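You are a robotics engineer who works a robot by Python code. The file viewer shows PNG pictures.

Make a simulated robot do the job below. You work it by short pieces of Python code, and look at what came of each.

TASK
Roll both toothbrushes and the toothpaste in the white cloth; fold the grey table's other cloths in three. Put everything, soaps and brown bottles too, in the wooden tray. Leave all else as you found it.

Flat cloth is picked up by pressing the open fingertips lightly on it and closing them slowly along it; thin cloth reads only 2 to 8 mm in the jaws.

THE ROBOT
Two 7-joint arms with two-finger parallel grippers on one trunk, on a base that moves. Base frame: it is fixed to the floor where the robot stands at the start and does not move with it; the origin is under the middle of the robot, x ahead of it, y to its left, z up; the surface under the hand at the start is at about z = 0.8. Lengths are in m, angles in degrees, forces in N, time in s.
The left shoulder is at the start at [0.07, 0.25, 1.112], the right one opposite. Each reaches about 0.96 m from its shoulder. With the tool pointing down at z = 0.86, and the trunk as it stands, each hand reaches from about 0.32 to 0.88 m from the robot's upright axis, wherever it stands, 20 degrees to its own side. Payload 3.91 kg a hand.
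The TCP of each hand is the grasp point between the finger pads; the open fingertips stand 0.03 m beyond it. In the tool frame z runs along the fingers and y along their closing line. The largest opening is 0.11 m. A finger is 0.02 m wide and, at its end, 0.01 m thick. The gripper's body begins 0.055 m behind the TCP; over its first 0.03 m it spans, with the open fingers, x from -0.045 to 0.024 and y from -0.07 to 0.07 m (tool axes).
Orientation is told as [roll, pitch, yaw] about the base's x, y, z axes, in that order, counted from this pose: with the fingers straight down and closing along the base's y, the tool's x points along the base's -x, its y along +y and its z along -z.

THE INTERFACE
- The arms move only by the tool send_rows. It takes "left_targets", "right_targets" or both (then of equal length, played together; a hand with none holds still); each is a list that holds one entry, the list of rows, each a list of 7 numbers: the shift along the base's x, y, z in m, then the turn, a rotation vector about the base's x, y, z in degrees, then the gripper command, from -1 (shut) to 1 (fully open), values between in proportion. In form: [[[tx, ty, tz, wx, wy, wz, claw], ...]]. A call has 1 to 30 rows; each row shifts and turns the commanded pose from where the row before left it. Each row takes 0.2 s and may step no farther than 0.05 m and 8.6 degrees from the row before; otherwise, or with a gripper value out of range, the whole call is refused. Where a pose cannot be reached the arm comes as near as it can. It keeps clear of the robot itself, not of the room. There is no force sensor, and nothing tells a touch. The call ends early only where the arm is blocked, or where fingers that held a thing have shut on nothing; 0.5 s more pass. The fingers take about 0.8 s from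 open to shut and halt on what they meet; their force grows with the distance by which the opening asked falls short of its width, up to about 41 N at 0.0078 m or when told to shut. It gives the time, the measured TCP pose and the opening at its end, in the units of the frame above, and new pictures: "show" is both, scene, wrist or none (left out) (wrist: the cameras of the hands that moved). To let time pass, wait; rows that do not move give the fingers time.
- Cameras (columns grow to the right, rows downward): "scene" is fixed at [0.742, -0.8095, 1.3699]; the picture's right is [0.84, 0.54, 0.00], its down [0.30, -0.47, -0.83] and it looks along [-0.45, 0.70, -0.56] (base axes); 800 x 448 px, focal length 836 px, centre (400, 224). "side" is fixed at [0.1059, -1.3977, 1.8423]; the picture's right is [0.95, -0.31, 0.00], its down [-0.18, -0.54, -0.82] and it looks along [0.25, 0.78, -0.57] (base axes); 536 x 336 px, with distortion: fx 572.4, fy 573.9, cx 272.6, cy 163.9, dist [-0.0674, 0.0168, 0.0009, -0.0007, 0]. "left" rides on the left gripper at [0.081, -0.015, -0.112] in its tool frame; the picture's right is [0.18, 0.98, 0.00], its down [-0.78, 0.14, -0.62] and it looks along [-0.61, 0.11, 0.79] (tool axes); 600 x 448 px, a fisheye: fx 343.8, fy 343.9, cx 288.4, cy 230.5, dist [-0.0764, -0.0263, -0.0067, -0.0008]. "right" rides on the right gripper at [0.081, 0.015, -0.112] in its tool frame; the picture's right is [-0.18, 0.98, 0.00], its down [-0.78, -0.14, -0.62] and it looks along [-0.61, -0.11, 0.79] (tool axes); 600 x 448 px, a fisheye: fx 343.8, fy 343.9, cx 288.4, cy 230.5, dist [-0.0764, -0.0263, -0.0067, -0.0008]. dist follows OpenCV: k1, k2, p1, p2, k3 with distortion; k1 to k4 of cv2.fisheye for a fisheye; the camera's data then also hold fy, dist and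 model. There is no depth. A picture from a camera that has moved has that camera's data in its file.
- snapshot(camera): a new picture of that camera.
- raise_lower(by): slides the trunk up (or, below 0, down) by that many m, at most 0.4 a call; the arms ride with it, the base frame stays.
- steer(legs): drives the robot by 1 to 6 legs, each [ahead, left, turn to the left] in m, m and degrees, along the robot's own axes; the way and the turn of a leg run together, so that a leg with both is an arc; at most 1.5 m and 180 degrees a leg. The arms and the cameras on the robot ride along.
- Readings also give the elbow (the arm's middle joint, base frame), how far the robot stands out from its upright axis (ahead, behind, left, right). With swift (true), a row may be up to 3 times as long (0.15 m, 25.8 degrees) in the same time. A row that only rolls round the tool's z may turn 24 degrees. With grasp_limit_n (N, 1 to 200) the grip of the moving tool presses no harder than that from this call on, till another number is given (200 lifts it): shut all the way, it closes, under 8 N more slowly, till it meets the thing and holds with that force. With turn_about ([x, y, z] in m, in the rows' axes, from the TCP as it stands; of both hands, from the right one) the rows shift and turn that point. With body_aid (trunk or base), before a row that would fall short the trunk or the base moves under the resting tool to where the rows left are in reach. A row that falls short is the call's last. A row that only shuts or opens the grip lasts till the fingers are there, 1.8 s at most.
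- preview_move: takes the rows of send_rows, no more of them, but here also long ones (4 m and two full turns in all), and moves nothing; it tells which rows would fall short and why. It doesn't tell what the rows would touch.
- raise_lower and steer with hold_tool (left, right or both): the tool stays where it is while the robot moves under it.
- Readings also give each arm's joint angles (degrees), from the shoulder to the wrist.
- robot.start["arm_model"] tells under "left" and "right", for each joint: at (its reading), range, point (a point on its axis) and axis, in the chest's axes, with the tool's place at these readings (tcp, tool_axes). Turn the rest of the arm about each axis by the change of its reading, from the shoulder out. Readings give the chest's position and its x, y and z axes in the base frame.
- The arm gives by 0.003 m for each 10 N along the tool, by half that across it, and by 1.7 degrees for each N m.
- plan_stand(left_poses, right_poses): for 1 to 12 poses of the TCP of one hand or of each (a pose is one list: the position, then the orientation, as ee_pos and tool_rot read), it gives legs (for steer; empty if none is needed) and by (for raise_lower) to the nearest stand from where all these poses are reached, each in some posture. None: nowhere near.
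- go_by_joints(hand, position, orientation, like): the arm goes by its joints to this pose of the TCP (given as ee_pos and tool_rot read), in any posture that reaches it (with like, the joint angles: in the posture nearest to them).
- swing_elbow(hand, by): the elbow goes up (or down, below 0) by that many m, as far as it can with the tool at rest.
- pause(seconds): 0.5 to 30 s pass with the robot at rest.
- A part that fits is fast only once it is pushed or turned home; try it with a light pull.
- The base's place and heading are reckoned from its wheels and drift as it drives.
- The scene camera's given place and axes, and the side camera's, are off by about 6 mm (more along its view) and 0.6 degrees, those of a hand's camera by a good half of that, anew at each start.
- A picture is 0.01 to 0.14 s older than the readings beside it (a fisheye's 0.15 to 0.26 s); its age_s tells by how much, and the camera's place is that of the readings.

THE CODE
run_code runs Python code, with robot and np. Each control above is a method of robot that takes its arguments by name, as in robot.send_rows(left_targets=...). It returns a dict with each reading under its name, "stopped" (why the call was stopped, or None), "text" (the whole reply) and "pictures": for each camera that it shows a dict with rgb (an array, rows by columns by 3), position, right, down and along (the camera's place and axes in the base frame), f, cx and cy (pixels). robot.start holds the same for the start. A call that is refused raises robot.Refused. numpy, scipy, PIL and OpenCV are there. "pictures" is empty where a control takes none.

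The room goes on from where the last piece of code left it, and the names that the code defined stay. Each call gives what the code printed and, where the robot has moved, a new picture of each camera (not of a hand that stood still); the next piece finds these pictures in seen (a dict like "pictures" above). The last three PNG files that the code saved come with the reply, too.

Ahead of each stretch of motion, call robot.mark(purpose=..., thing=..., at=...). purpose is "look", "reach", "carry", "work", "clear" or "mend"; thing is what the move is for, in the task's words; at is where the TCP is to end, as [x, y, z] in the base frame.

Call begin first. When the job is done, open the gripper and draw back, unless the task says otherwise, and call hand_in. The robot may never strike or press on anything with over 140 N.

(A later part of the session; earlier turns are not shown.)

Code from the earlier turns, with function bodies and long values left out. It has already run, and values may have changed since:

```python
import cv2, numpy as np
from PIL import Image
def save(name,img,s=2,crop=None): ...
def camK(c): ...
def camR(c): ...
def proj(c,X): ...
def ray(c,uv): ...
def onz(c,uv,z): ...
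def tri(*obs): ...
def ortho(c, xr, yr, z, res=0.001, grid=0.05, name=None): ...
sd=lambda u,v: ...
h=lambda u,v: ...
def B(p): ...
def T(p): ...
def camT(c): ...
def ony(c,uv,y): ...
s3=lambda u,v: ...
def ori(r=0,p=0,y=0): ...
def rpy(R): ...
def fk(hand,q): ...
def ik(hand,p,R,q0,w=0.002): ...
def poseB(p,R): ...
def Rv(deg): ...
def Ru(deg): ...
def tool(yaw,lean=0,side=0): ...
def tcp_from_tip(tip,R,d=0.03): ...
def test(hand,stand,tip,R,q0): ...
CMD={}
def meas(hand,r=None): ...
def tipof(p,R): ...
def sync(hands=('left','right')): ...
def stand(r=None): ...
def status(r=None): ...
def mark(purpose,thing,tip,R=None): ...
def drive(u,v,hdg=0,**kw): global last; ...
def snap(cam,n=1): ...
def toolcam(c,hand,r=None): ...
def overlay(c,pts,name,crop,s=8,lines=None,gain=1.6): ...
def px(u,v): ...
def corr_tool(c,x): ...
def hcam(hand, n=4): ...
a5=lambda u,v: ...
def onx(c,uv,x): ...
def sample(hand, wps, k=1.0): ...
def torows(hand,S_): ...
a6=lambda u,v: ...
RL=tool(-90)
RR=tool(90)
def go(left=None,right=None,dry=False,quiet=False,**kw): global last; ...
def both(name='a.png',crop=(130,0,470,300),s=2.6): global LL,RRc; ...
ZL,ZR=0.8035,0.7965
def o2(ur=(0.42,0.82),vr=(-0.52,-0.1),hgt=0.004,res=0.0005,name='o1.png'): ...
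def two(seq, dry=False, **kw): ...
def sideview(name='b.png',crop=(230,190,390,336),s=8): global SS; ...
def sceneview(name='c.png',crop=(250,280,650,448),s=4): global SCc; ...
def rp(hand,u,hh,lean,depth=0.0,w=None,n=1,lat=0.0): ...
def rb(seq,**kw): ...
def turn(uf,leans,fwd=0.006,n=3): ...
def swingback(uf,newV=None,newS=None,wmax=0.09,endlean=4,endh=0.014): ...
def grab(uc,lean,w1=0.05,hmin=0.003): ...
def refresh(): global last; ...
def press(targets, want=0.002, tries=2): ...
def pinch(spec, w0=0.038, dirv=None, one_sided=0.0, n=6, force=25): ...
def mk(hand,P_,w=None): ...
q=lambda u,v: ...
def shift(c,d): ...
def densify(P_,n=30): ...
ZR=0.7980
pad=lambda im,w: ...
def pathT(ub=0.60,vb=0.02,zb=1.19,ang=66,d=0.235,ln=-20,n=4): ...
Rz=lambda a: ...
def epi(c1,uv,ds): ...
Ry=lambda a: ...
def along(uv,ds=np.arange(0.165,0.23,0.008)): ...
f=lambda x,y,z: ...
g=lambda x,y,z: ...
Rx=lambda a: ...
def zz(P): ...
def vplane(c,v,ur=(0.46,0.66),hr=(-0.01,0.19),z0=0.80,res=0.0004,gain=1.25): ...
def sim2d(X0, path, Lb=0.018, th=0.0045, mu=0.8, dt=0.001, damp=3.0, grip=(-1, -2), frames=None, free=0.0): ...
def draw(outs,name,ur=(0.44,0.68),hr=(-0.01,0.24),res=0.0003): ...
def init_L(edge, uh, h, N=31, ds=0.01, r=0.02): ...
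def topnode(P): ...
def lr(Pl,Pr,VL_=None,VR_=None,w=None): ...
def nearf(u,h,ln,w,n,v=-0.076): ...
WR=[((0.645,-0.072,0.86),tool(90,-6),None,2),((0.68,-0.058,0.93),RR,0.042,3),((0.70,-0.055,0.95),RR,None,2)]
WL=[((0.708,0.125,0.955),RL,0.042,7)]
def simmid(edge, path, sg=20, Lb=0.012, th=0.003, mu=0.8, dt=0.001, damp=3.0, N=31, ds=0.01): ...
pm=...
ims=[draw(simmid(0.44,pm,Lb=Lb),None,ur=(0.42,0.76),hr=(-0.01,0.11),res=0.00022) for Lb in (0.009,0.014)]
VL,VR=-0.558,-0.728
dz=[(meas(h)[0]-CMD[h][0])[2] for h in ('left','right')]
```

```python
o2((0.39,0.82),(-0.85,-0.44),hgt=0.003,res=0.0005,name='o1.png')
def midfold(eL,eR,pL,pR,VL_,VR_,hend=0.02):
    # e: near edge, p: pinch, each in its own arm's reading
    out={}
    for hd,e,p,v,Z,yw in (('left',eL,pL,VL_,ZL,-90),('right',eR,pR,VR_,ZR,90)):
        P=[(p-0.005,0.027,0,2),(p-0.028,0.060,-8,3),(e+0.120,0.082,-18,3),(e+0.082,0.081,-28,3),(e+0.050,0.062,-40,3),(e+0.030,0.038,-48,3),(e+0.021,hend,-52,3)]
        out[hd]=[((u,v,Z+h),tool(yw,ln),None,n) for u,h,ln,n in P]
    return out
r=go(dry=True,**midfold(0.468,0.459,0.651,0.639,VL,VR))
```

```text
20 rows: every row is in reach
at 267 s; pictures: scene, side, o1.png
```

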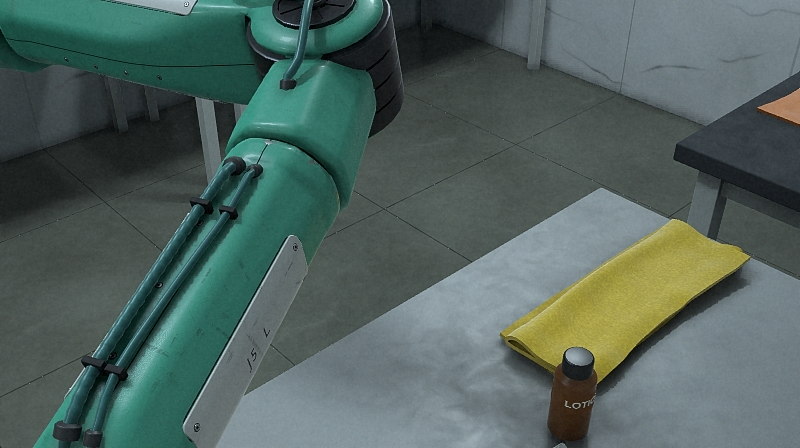

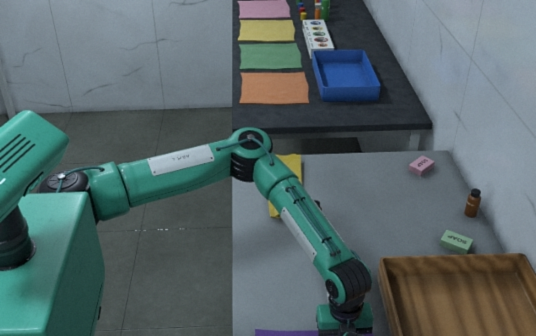

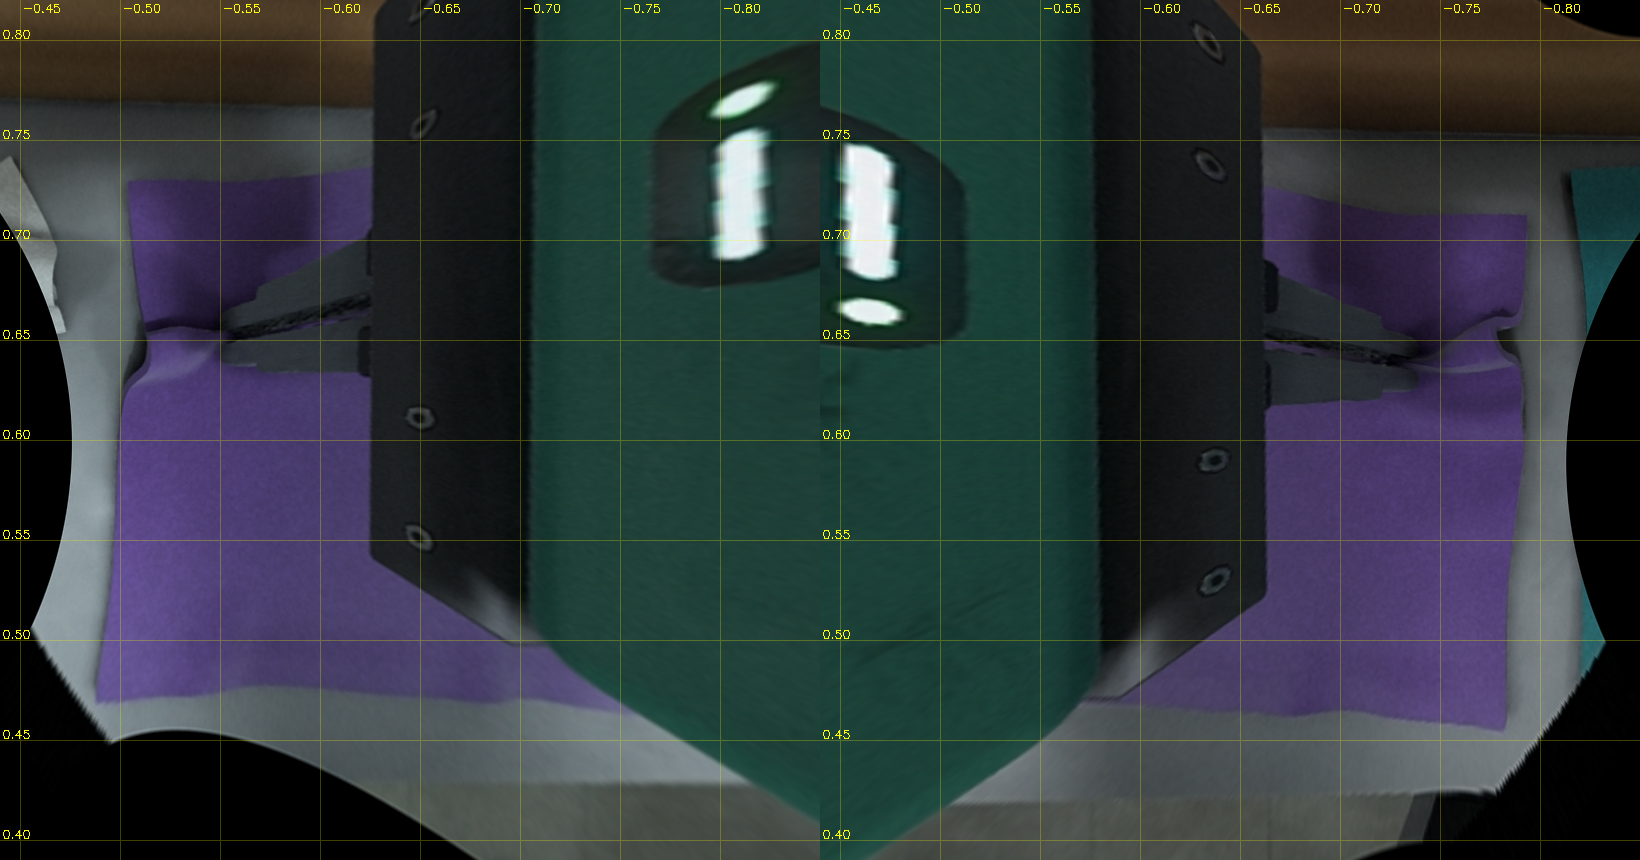

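```python
def midfold(eL,eR,pL,pR,VL_,VR_,hend=0.022):
    out={}
    for hd,e,p,v,Z,yw in (('left',eL,pL,VL_,ZL+0.001,-90),('right',eR,pR,VR_,ZR,90)):
        P=[(p-0.006,0.025,0,2),(p-0.028,0.056,-8,3),(e+0.120,0.077,-18,3),(e+0.084,0.077,-28,3),(e+0.053,0.059,-40,3),(e+0.034,0.037,-48,3),(e+0.025,hend,-52,2)]
        out[hd]=[((u,v,Z+h),tool(yw,ln),None,n) for u,h,ln,n in P]
    return out
Wf=midfold(0.470,0.459,0.651,0.639,VL,VR)
r=go(dry=True,**Wf)
if 'every row' in r['text']:
    mark('work','purple cloth',Wf['left'][-1][0],Wf['left'][-1][1])
    go(**Wf)
    both('a.png',crop=(100,0,500,330),s=2.4)
    o2((0.40,0.66),(-0.85,-0.44),hgt=0.006,res=0.0005,name='o1.png')
```

```text
19 rows: every row is in reach
t 271.3 stopped None stand [ 0.023 -0.647  0.428] chest z 1.1116
 left tip [ 0.4941 -0.5585  0.8271] rpy [ 52.1   0.1 -90.2] w 0.0044 q [  92   23 -124  138   22  -96   36] elb [ 0.46 -0.25  1.11] meas-cmd [-0.0009 -0.0005  0.0005] 0.2
 right tip [ 0.4835 -0.7283  0.8205] rpy [-51.9   0.   89.9] w 0.0042 q [  91   21 -124  138   22  -99   38] elb [ 0.47 -1.02  1.11] meas-cmd [-0.0004 -0.0002  0.0005] 0.1
at 273 s; pictures: scene, right, left, side, a.png, o1.png
```

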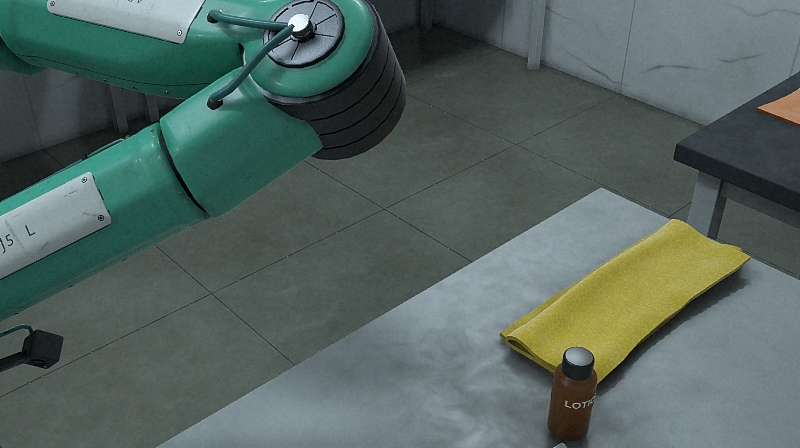

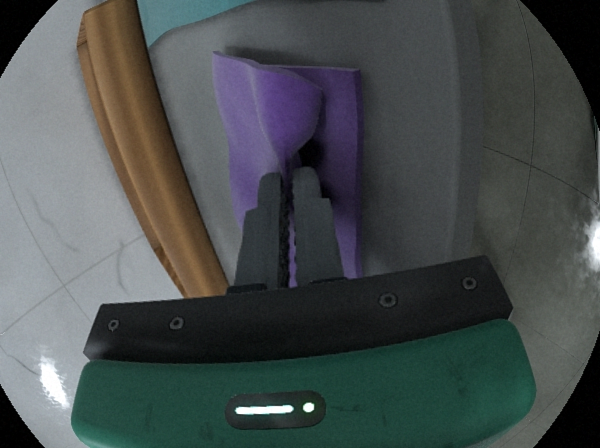

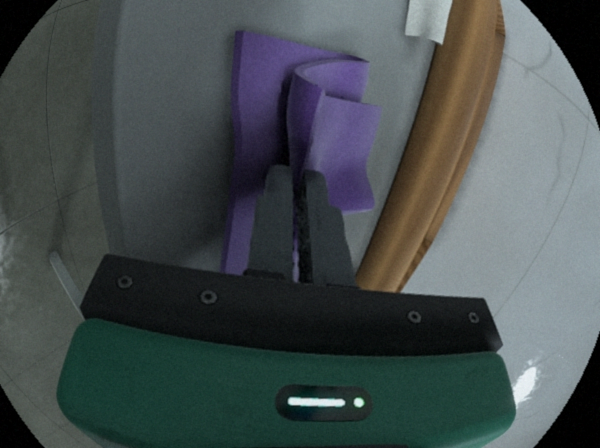

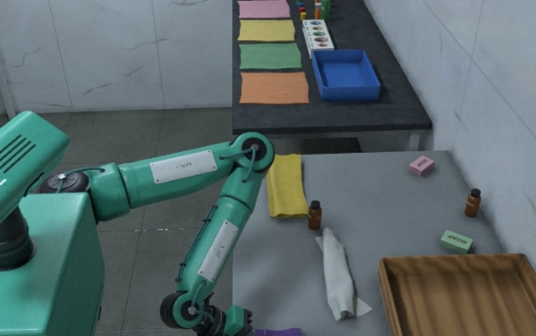

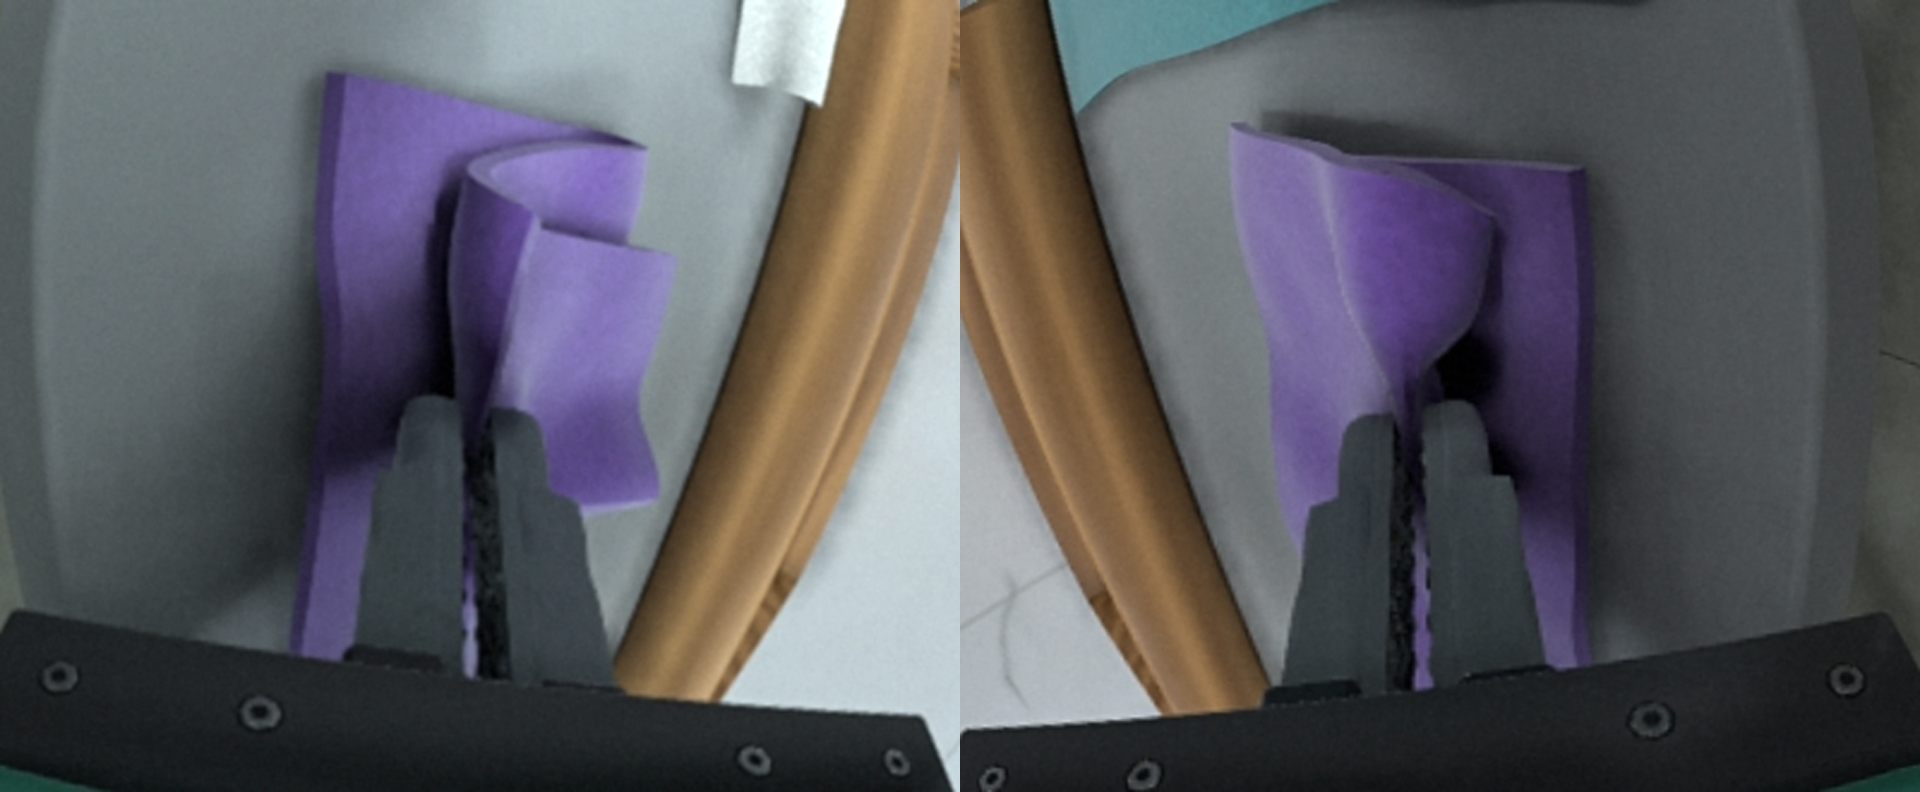

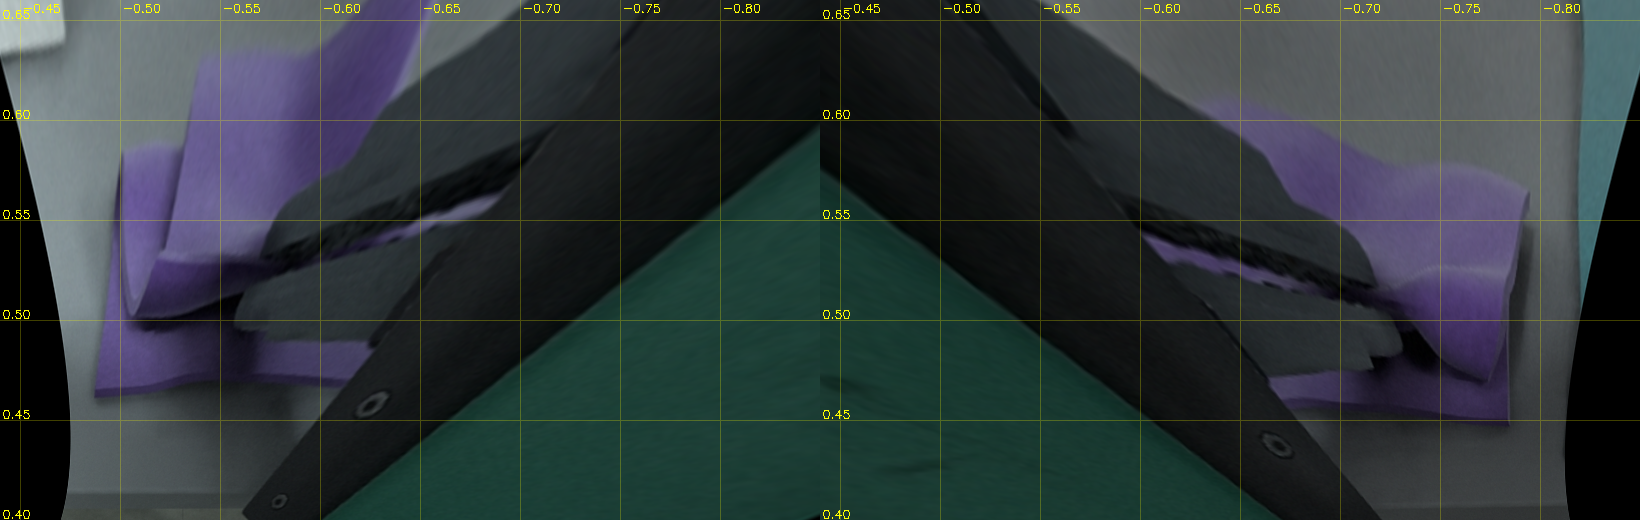

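```python
def layoff(du=(-0.009,-0.006),h=0.018,dv=0.002,ln=-55,top=0.13,w=0.02):
    out={};a=np.radians(ln);b=np.array([np.sin(a),0,np.cos(a)]);y=np.array([np.cos(a),0,-np.sin(a)])
    for hd,d,Z,yw,sg in (('left',du[0],ZL+0.001,-90,1),('right',du[1],ZR,90,-1)):
        t=tipof(*CMD[hd]);t=np.array([t[0]+d,t[1]+sg*dv,Z+h]);R=tool(yw,ln)
        out[hd]=[(t,R,None,2),(t+y*0.006,None,w,2),(t+y*0.008+b*0.028,None,None,3),(np.array([t[0]-0.01,t[1],Z+0.07]),tool(yw,-38),0.04,3),(np.array([t[0]+0.03,t[1],Z+top]),tool(yw,-10),None,5)]
    return out
Wf=layoff()
r=go(dry=True,**Wf)
if 'every row' in r['text']:
    mark('clear','purple cloth',Wf['left'][-1][0],Wf['left'][-1][1])
    go(**Wf)
    both('a.png',crop=(100,0,500,330),s=2.4)
    o2((0.40,0.66),(-0.85,-0.44),hgt=0.008,res=0.0005,name='o1.png')
```

```text
15 rows: every row is in reach
t 278.8 stopped None stand [ 0.023 -0.647  0.428] chest z 1.1104
 left tip [ 0.5156 -0.5565  0.9348] rpy [ 10.    0.  -90.2] w 0.0395 q [105  33 -99 121  90 -82  -4] elb [ 0.42 -0.19  1.2 ] meas-cmd [-0.0004 -0.0005  0.0003] 0.2
 right tip [ 0.5075 -0.7298  0.9282] rpy [-9.9  0.1 90.1] w 0.0406 q [ 104   33 -100  122   89  -82   -1] elb [ 0.43 -1.1   1.19] meas-cmd [-0.0005  0.0002  0.0003] 0.2
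at 279 s; pictures: scene, right, left, side, a.png, o1.png
```

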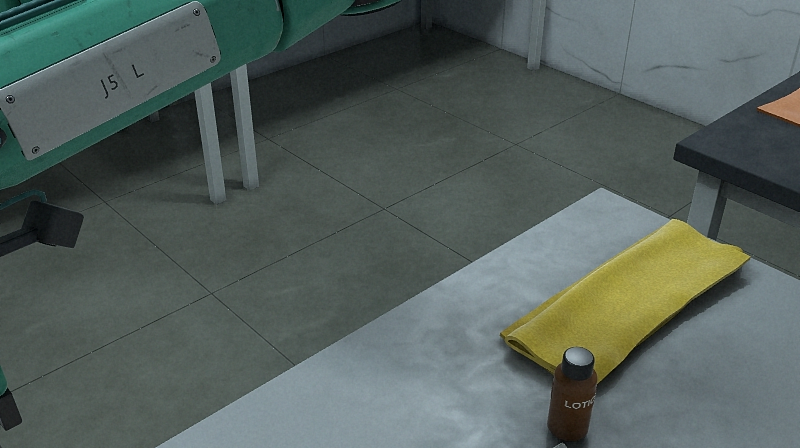

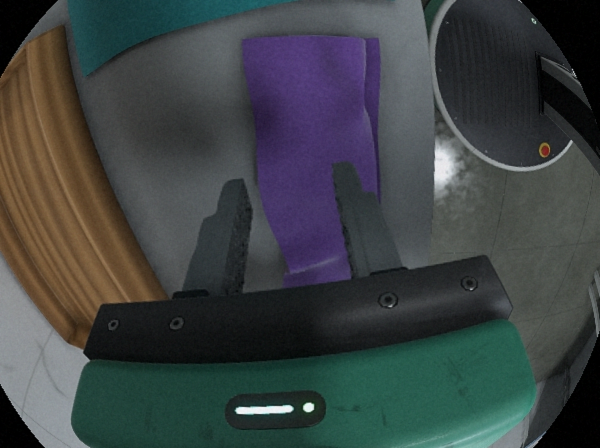

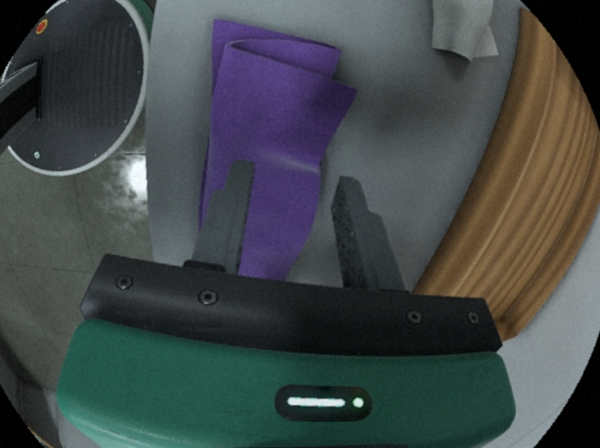

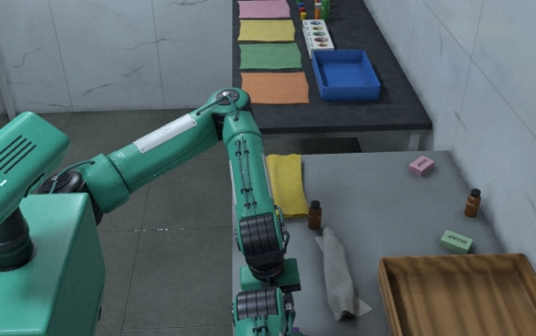

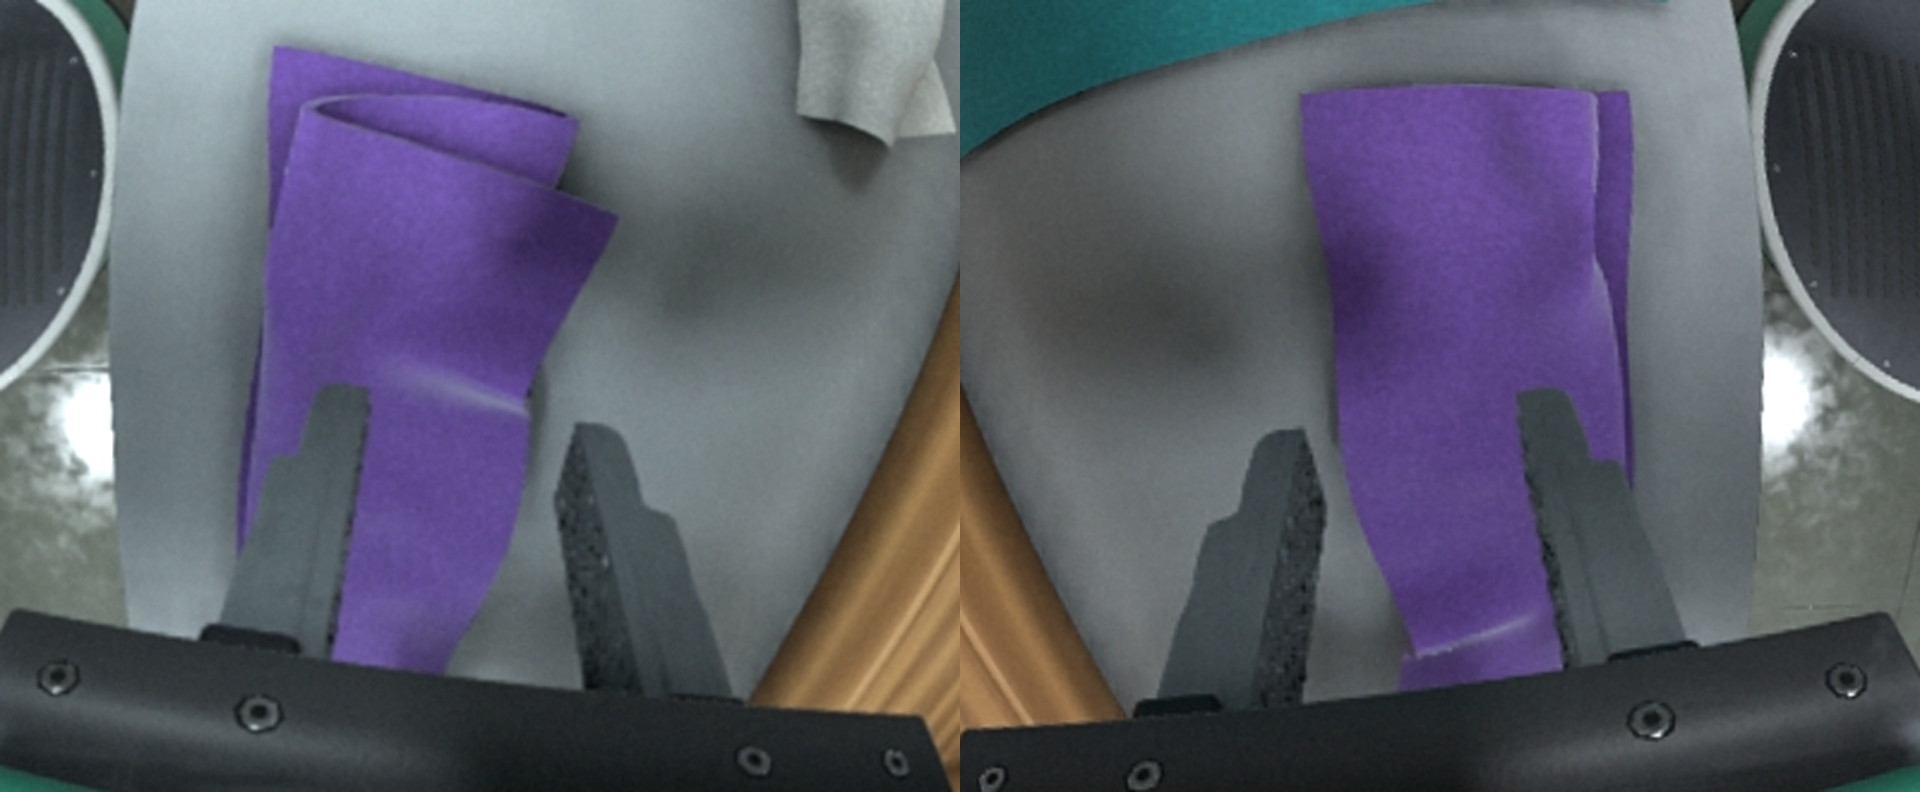

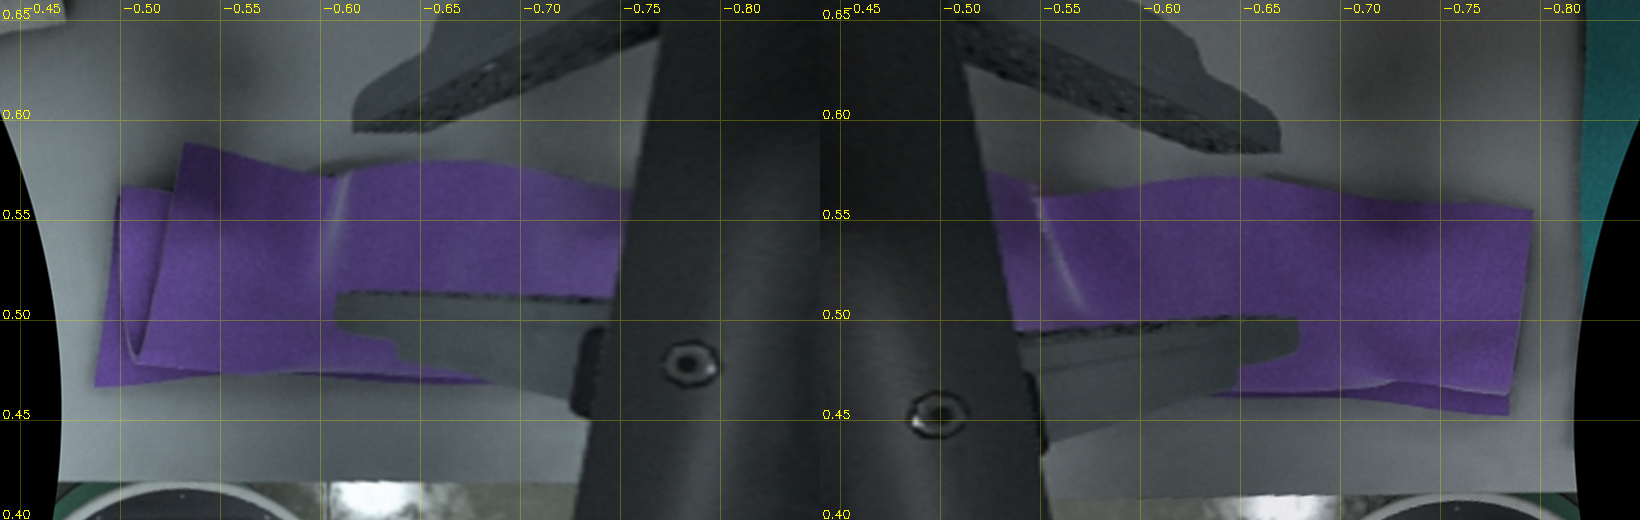

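```python
mark('work','purple cloth',(0.550,-0.520,0.811),RL)
go(left=[((0.562,-0.545,0.86),RL,0.014,4),((0.563,-0.545,0.82),None,None,2),((0.563,-0.545,0.8105),None,None,2)],
   right=[((0.512,-0.69,0.85),RR,0.04,4),((0.512,-0.685,0.812),None,None,2),((0.512,-0.685,0.8035),None,None,2)])
go(left=[((0.557,-0.532,0.8105),None,None,2),((0.550,-0.519,0.8105),None,None,2)])
both('a.png',crop=(100,0,500,330),s=2.4)
```

```text
t 280.8 stopped None stand [ 0.023 -0.647  0.428] chest z 1.1132
 left tip [ 0.5616 -0.5456  0.8128] rpy [  0.    0.1 -90.2] w 0.0138 q [  93   31 -106  106   88  -76  -16] elb [ 0.44 -0.21  1.13] meas-cmd [-0.0014 -0.0007  0.0023] 0.2
 right tip [ 0.5112 -0.6846  0.8079] rpy [-0.5 -0.3 90.1] w 0.0400 q [  92   25 -106  111   86  -75   -3] elb [ 0.47 -1.04  1.12] meas-cmd [-0.0011  0.0002  0.0044] 0.6
t 282.0 stopped None stand [ 0.023 -0.647  0.428] chest z 1.1129
 left tip [ 0.5499 -0.5212  0.8128] rpy [  0.2  -0.3 -90.2] w 0.0135 q [  93   35 -106  109   87  -76  -16] elb [ 0.43 -0.18  1.12] meas-cmd [-0.0002 -0.002   0.0023] 0.4
 right tip [ 0.5116 -0.6837  0.808 ] rpy [-0.5 -0.4 90.2] w 0.0403 q [  92   25 -105  111   86  -75   -3] elb [ 0.47 -1.04  1.12] meas-cmd [-0.0006  0.0011  0.0045] 0.7
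at 282 s; pictures: scene, right, left, side, a.png
```

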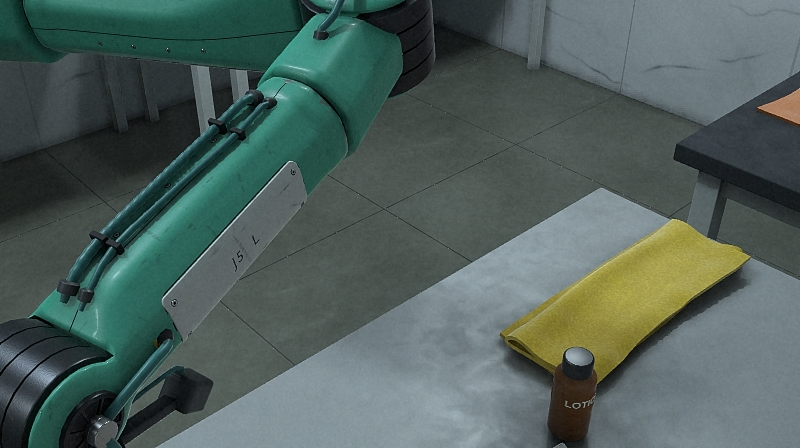

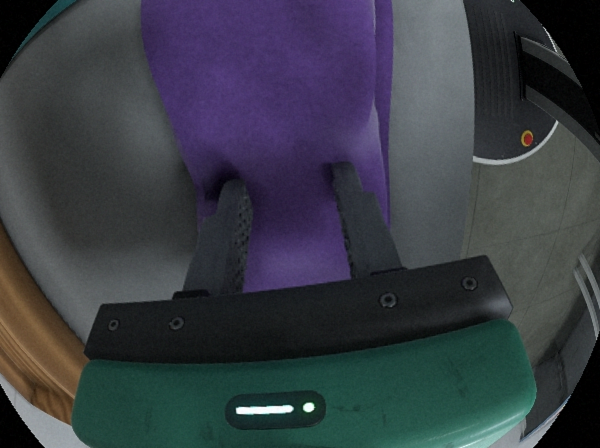

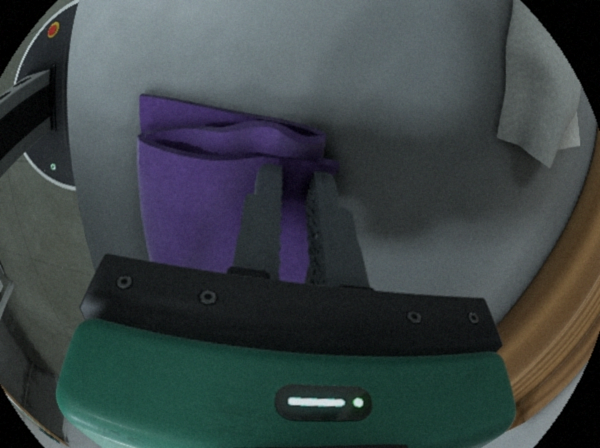

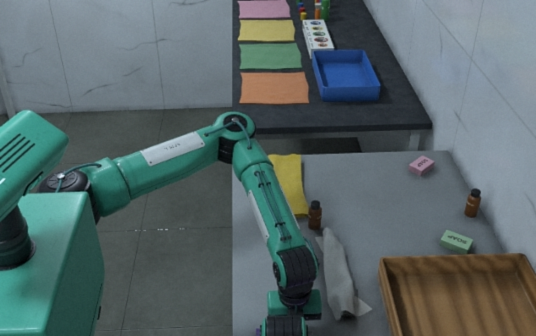

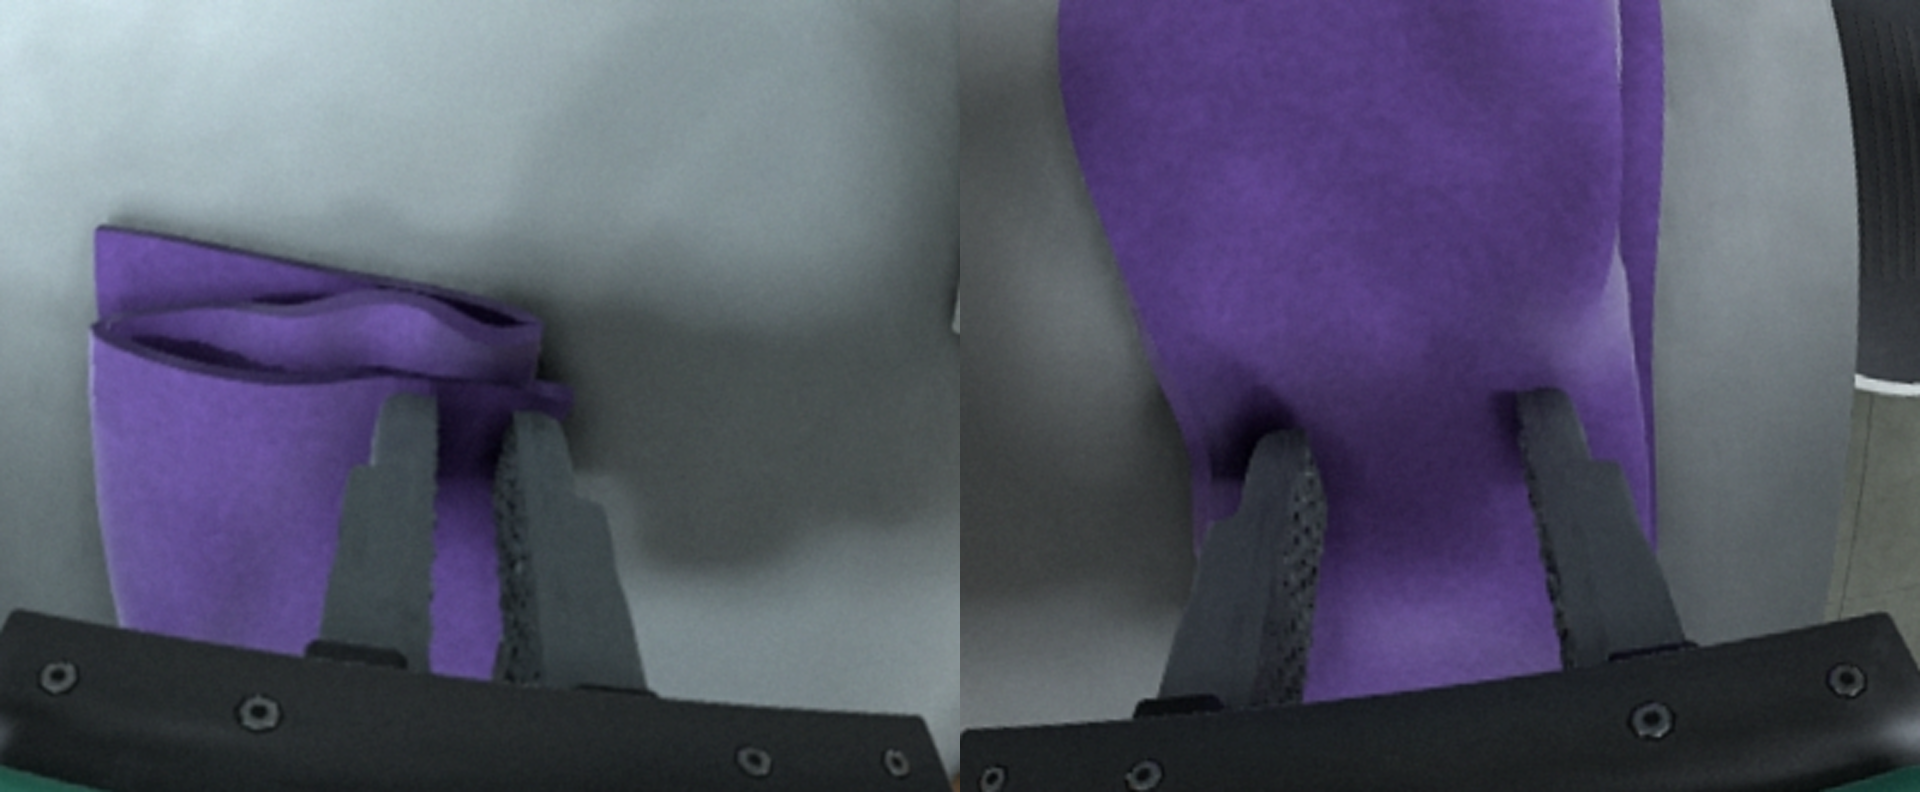

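```python
mark('clear','purple cloth',(0.60,-0.558,0.95),RL)
go(left=[((0.55,-0.521,0.84),None,None,2),((0.565,-0.535,0.91),None,0.04,3),((0.60,-0.558,0.955),None,None,3)],
   right=[((0.512,-0.685,0.835),None,None,2),((0.54,-0.705,0.905),None,None,3),((0.592,-0.728,0.95),None,None,3)])
both('a.png',crop=(60,0,540,330),s=2)
o2((0.40,0.66),(-0.85,-0.44),hgt=0.008,res=0.0005,name='o1.png')
```

```text
t 284.1 stopped None stand [ 0.023 -0.647  0.428] chest z 1.1108
 left tip [ 0.5994 -0.5588  0.955 ] rpy [ -0.1  -0.1 -90.3] w 0.0395 q [104  28 -98  98 102 -87 -22] elb [ 0.44 -0.22  1.2 ] meas-cmd [-0.0006 -0.0007 -0.    ] 0.3
 right tip [ 0.5916 -0.7284  0.9501] rpy [-0.1 -0.1 90. ] w 0.0406 q [102  29 -97 100 100 -87 -19] elb [ 0.45 -1.07  1.19] meas-cmd [-0.0004 -0.0005  0.0001] 0.1
at 284 s; pictures: scene, right, left, side, a.png, o1.png
```

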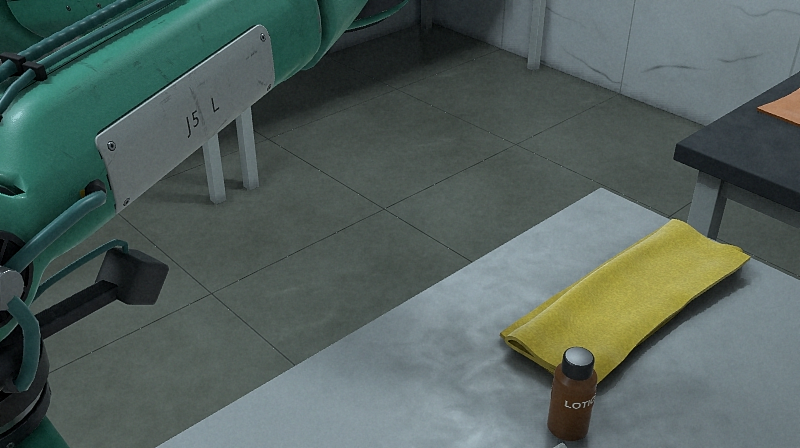

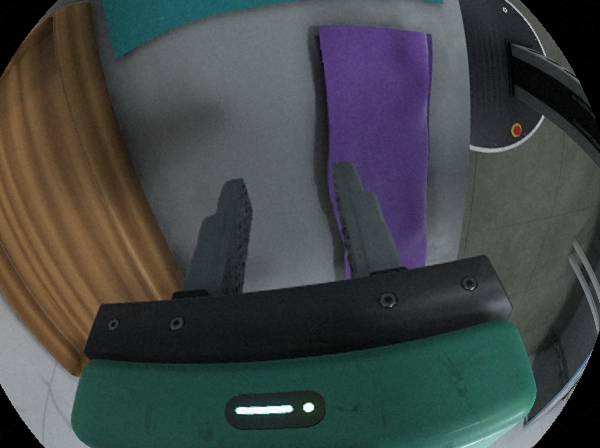

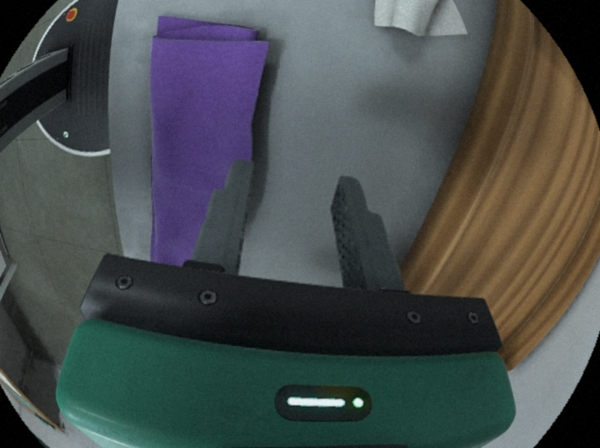

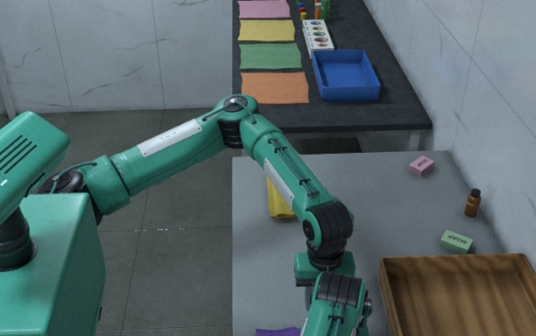

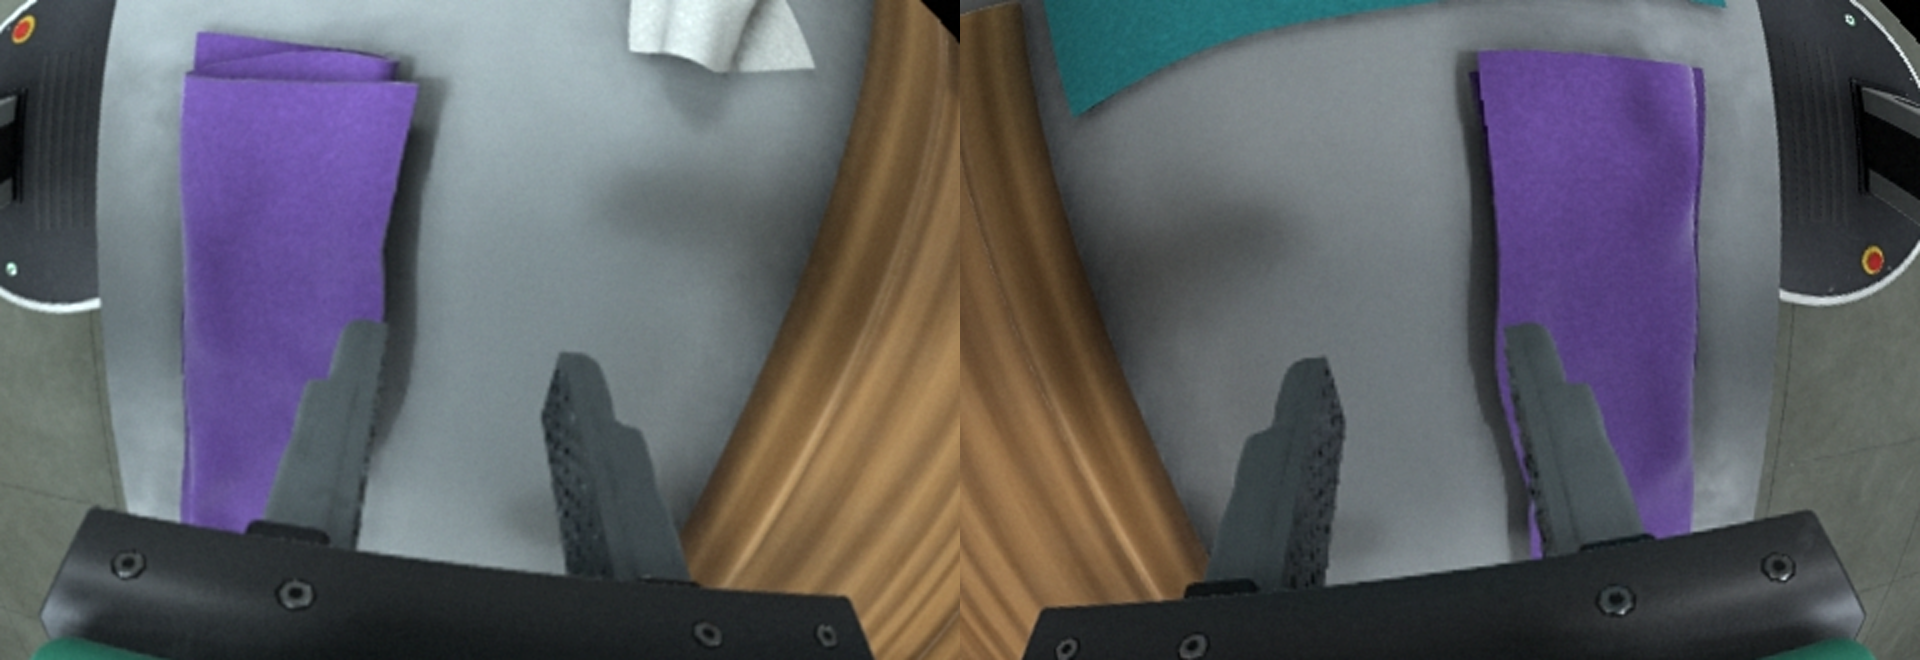

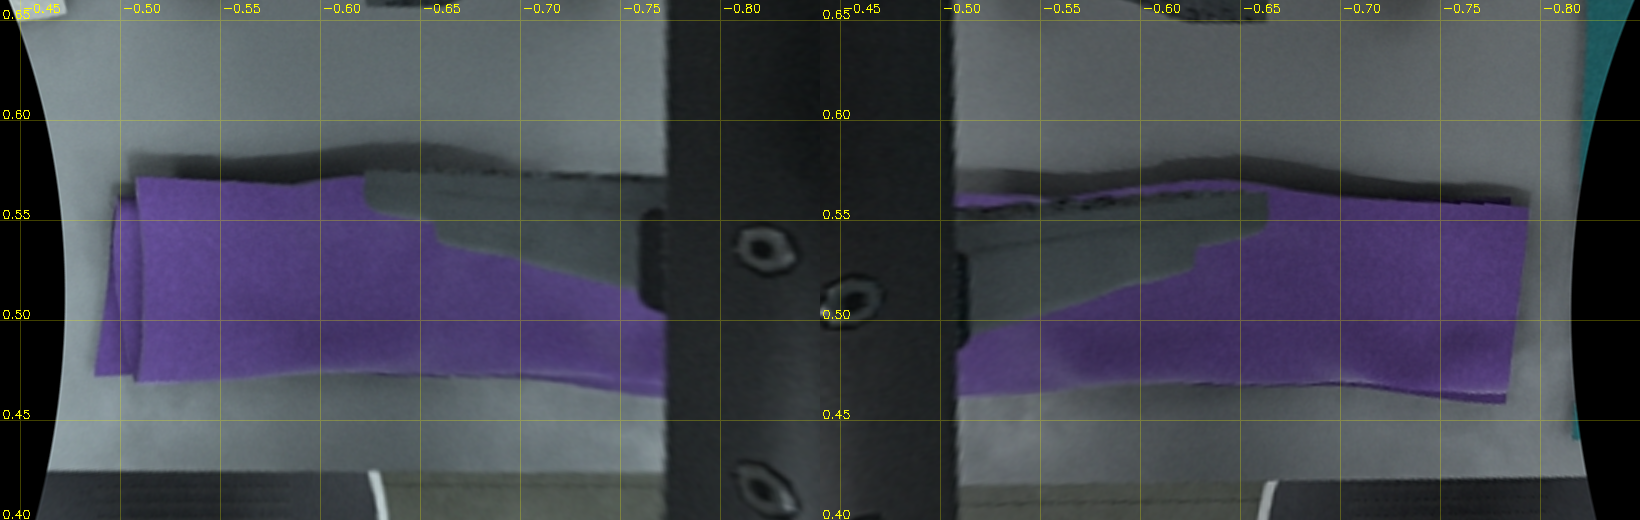

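```python
mark('reach','teal cloth',(0.60,-0.885,0.955),RL)
drive(0.022,-0.968)
both('a.png',crop=(0,0,600,448),s=1.6)
o2((0.39,0.82),(-1.18,-0.77),hgt=0.003,res=0.0005,name='o1.png')
```

```text
t 286.3 stopped None stand [ 0.021 -0.974  0.228] chest z 1.1107
 left tip [ 0.5973 -0.8837  0.9549] rpy [  0.   -0.1 -90.5] w 0.0395 q [104  28 -98  98 102 -87 -22] elb [ 0.44 -0.55  1.19] meas-cmd [0. 0. 0.] 0.0
 right tip [ 0.588  -1.0537  0.9505] rpy [-0.1  0.  89.8] w 0.0406 q [102  29 -97 101 100 -87 -19] elb [ 0.44 -1.4   1.19] meas-cmd [0. 0. 0.] 0.0
at 286 s; pictures: scene, right, left, side, a.png, o1.png
```

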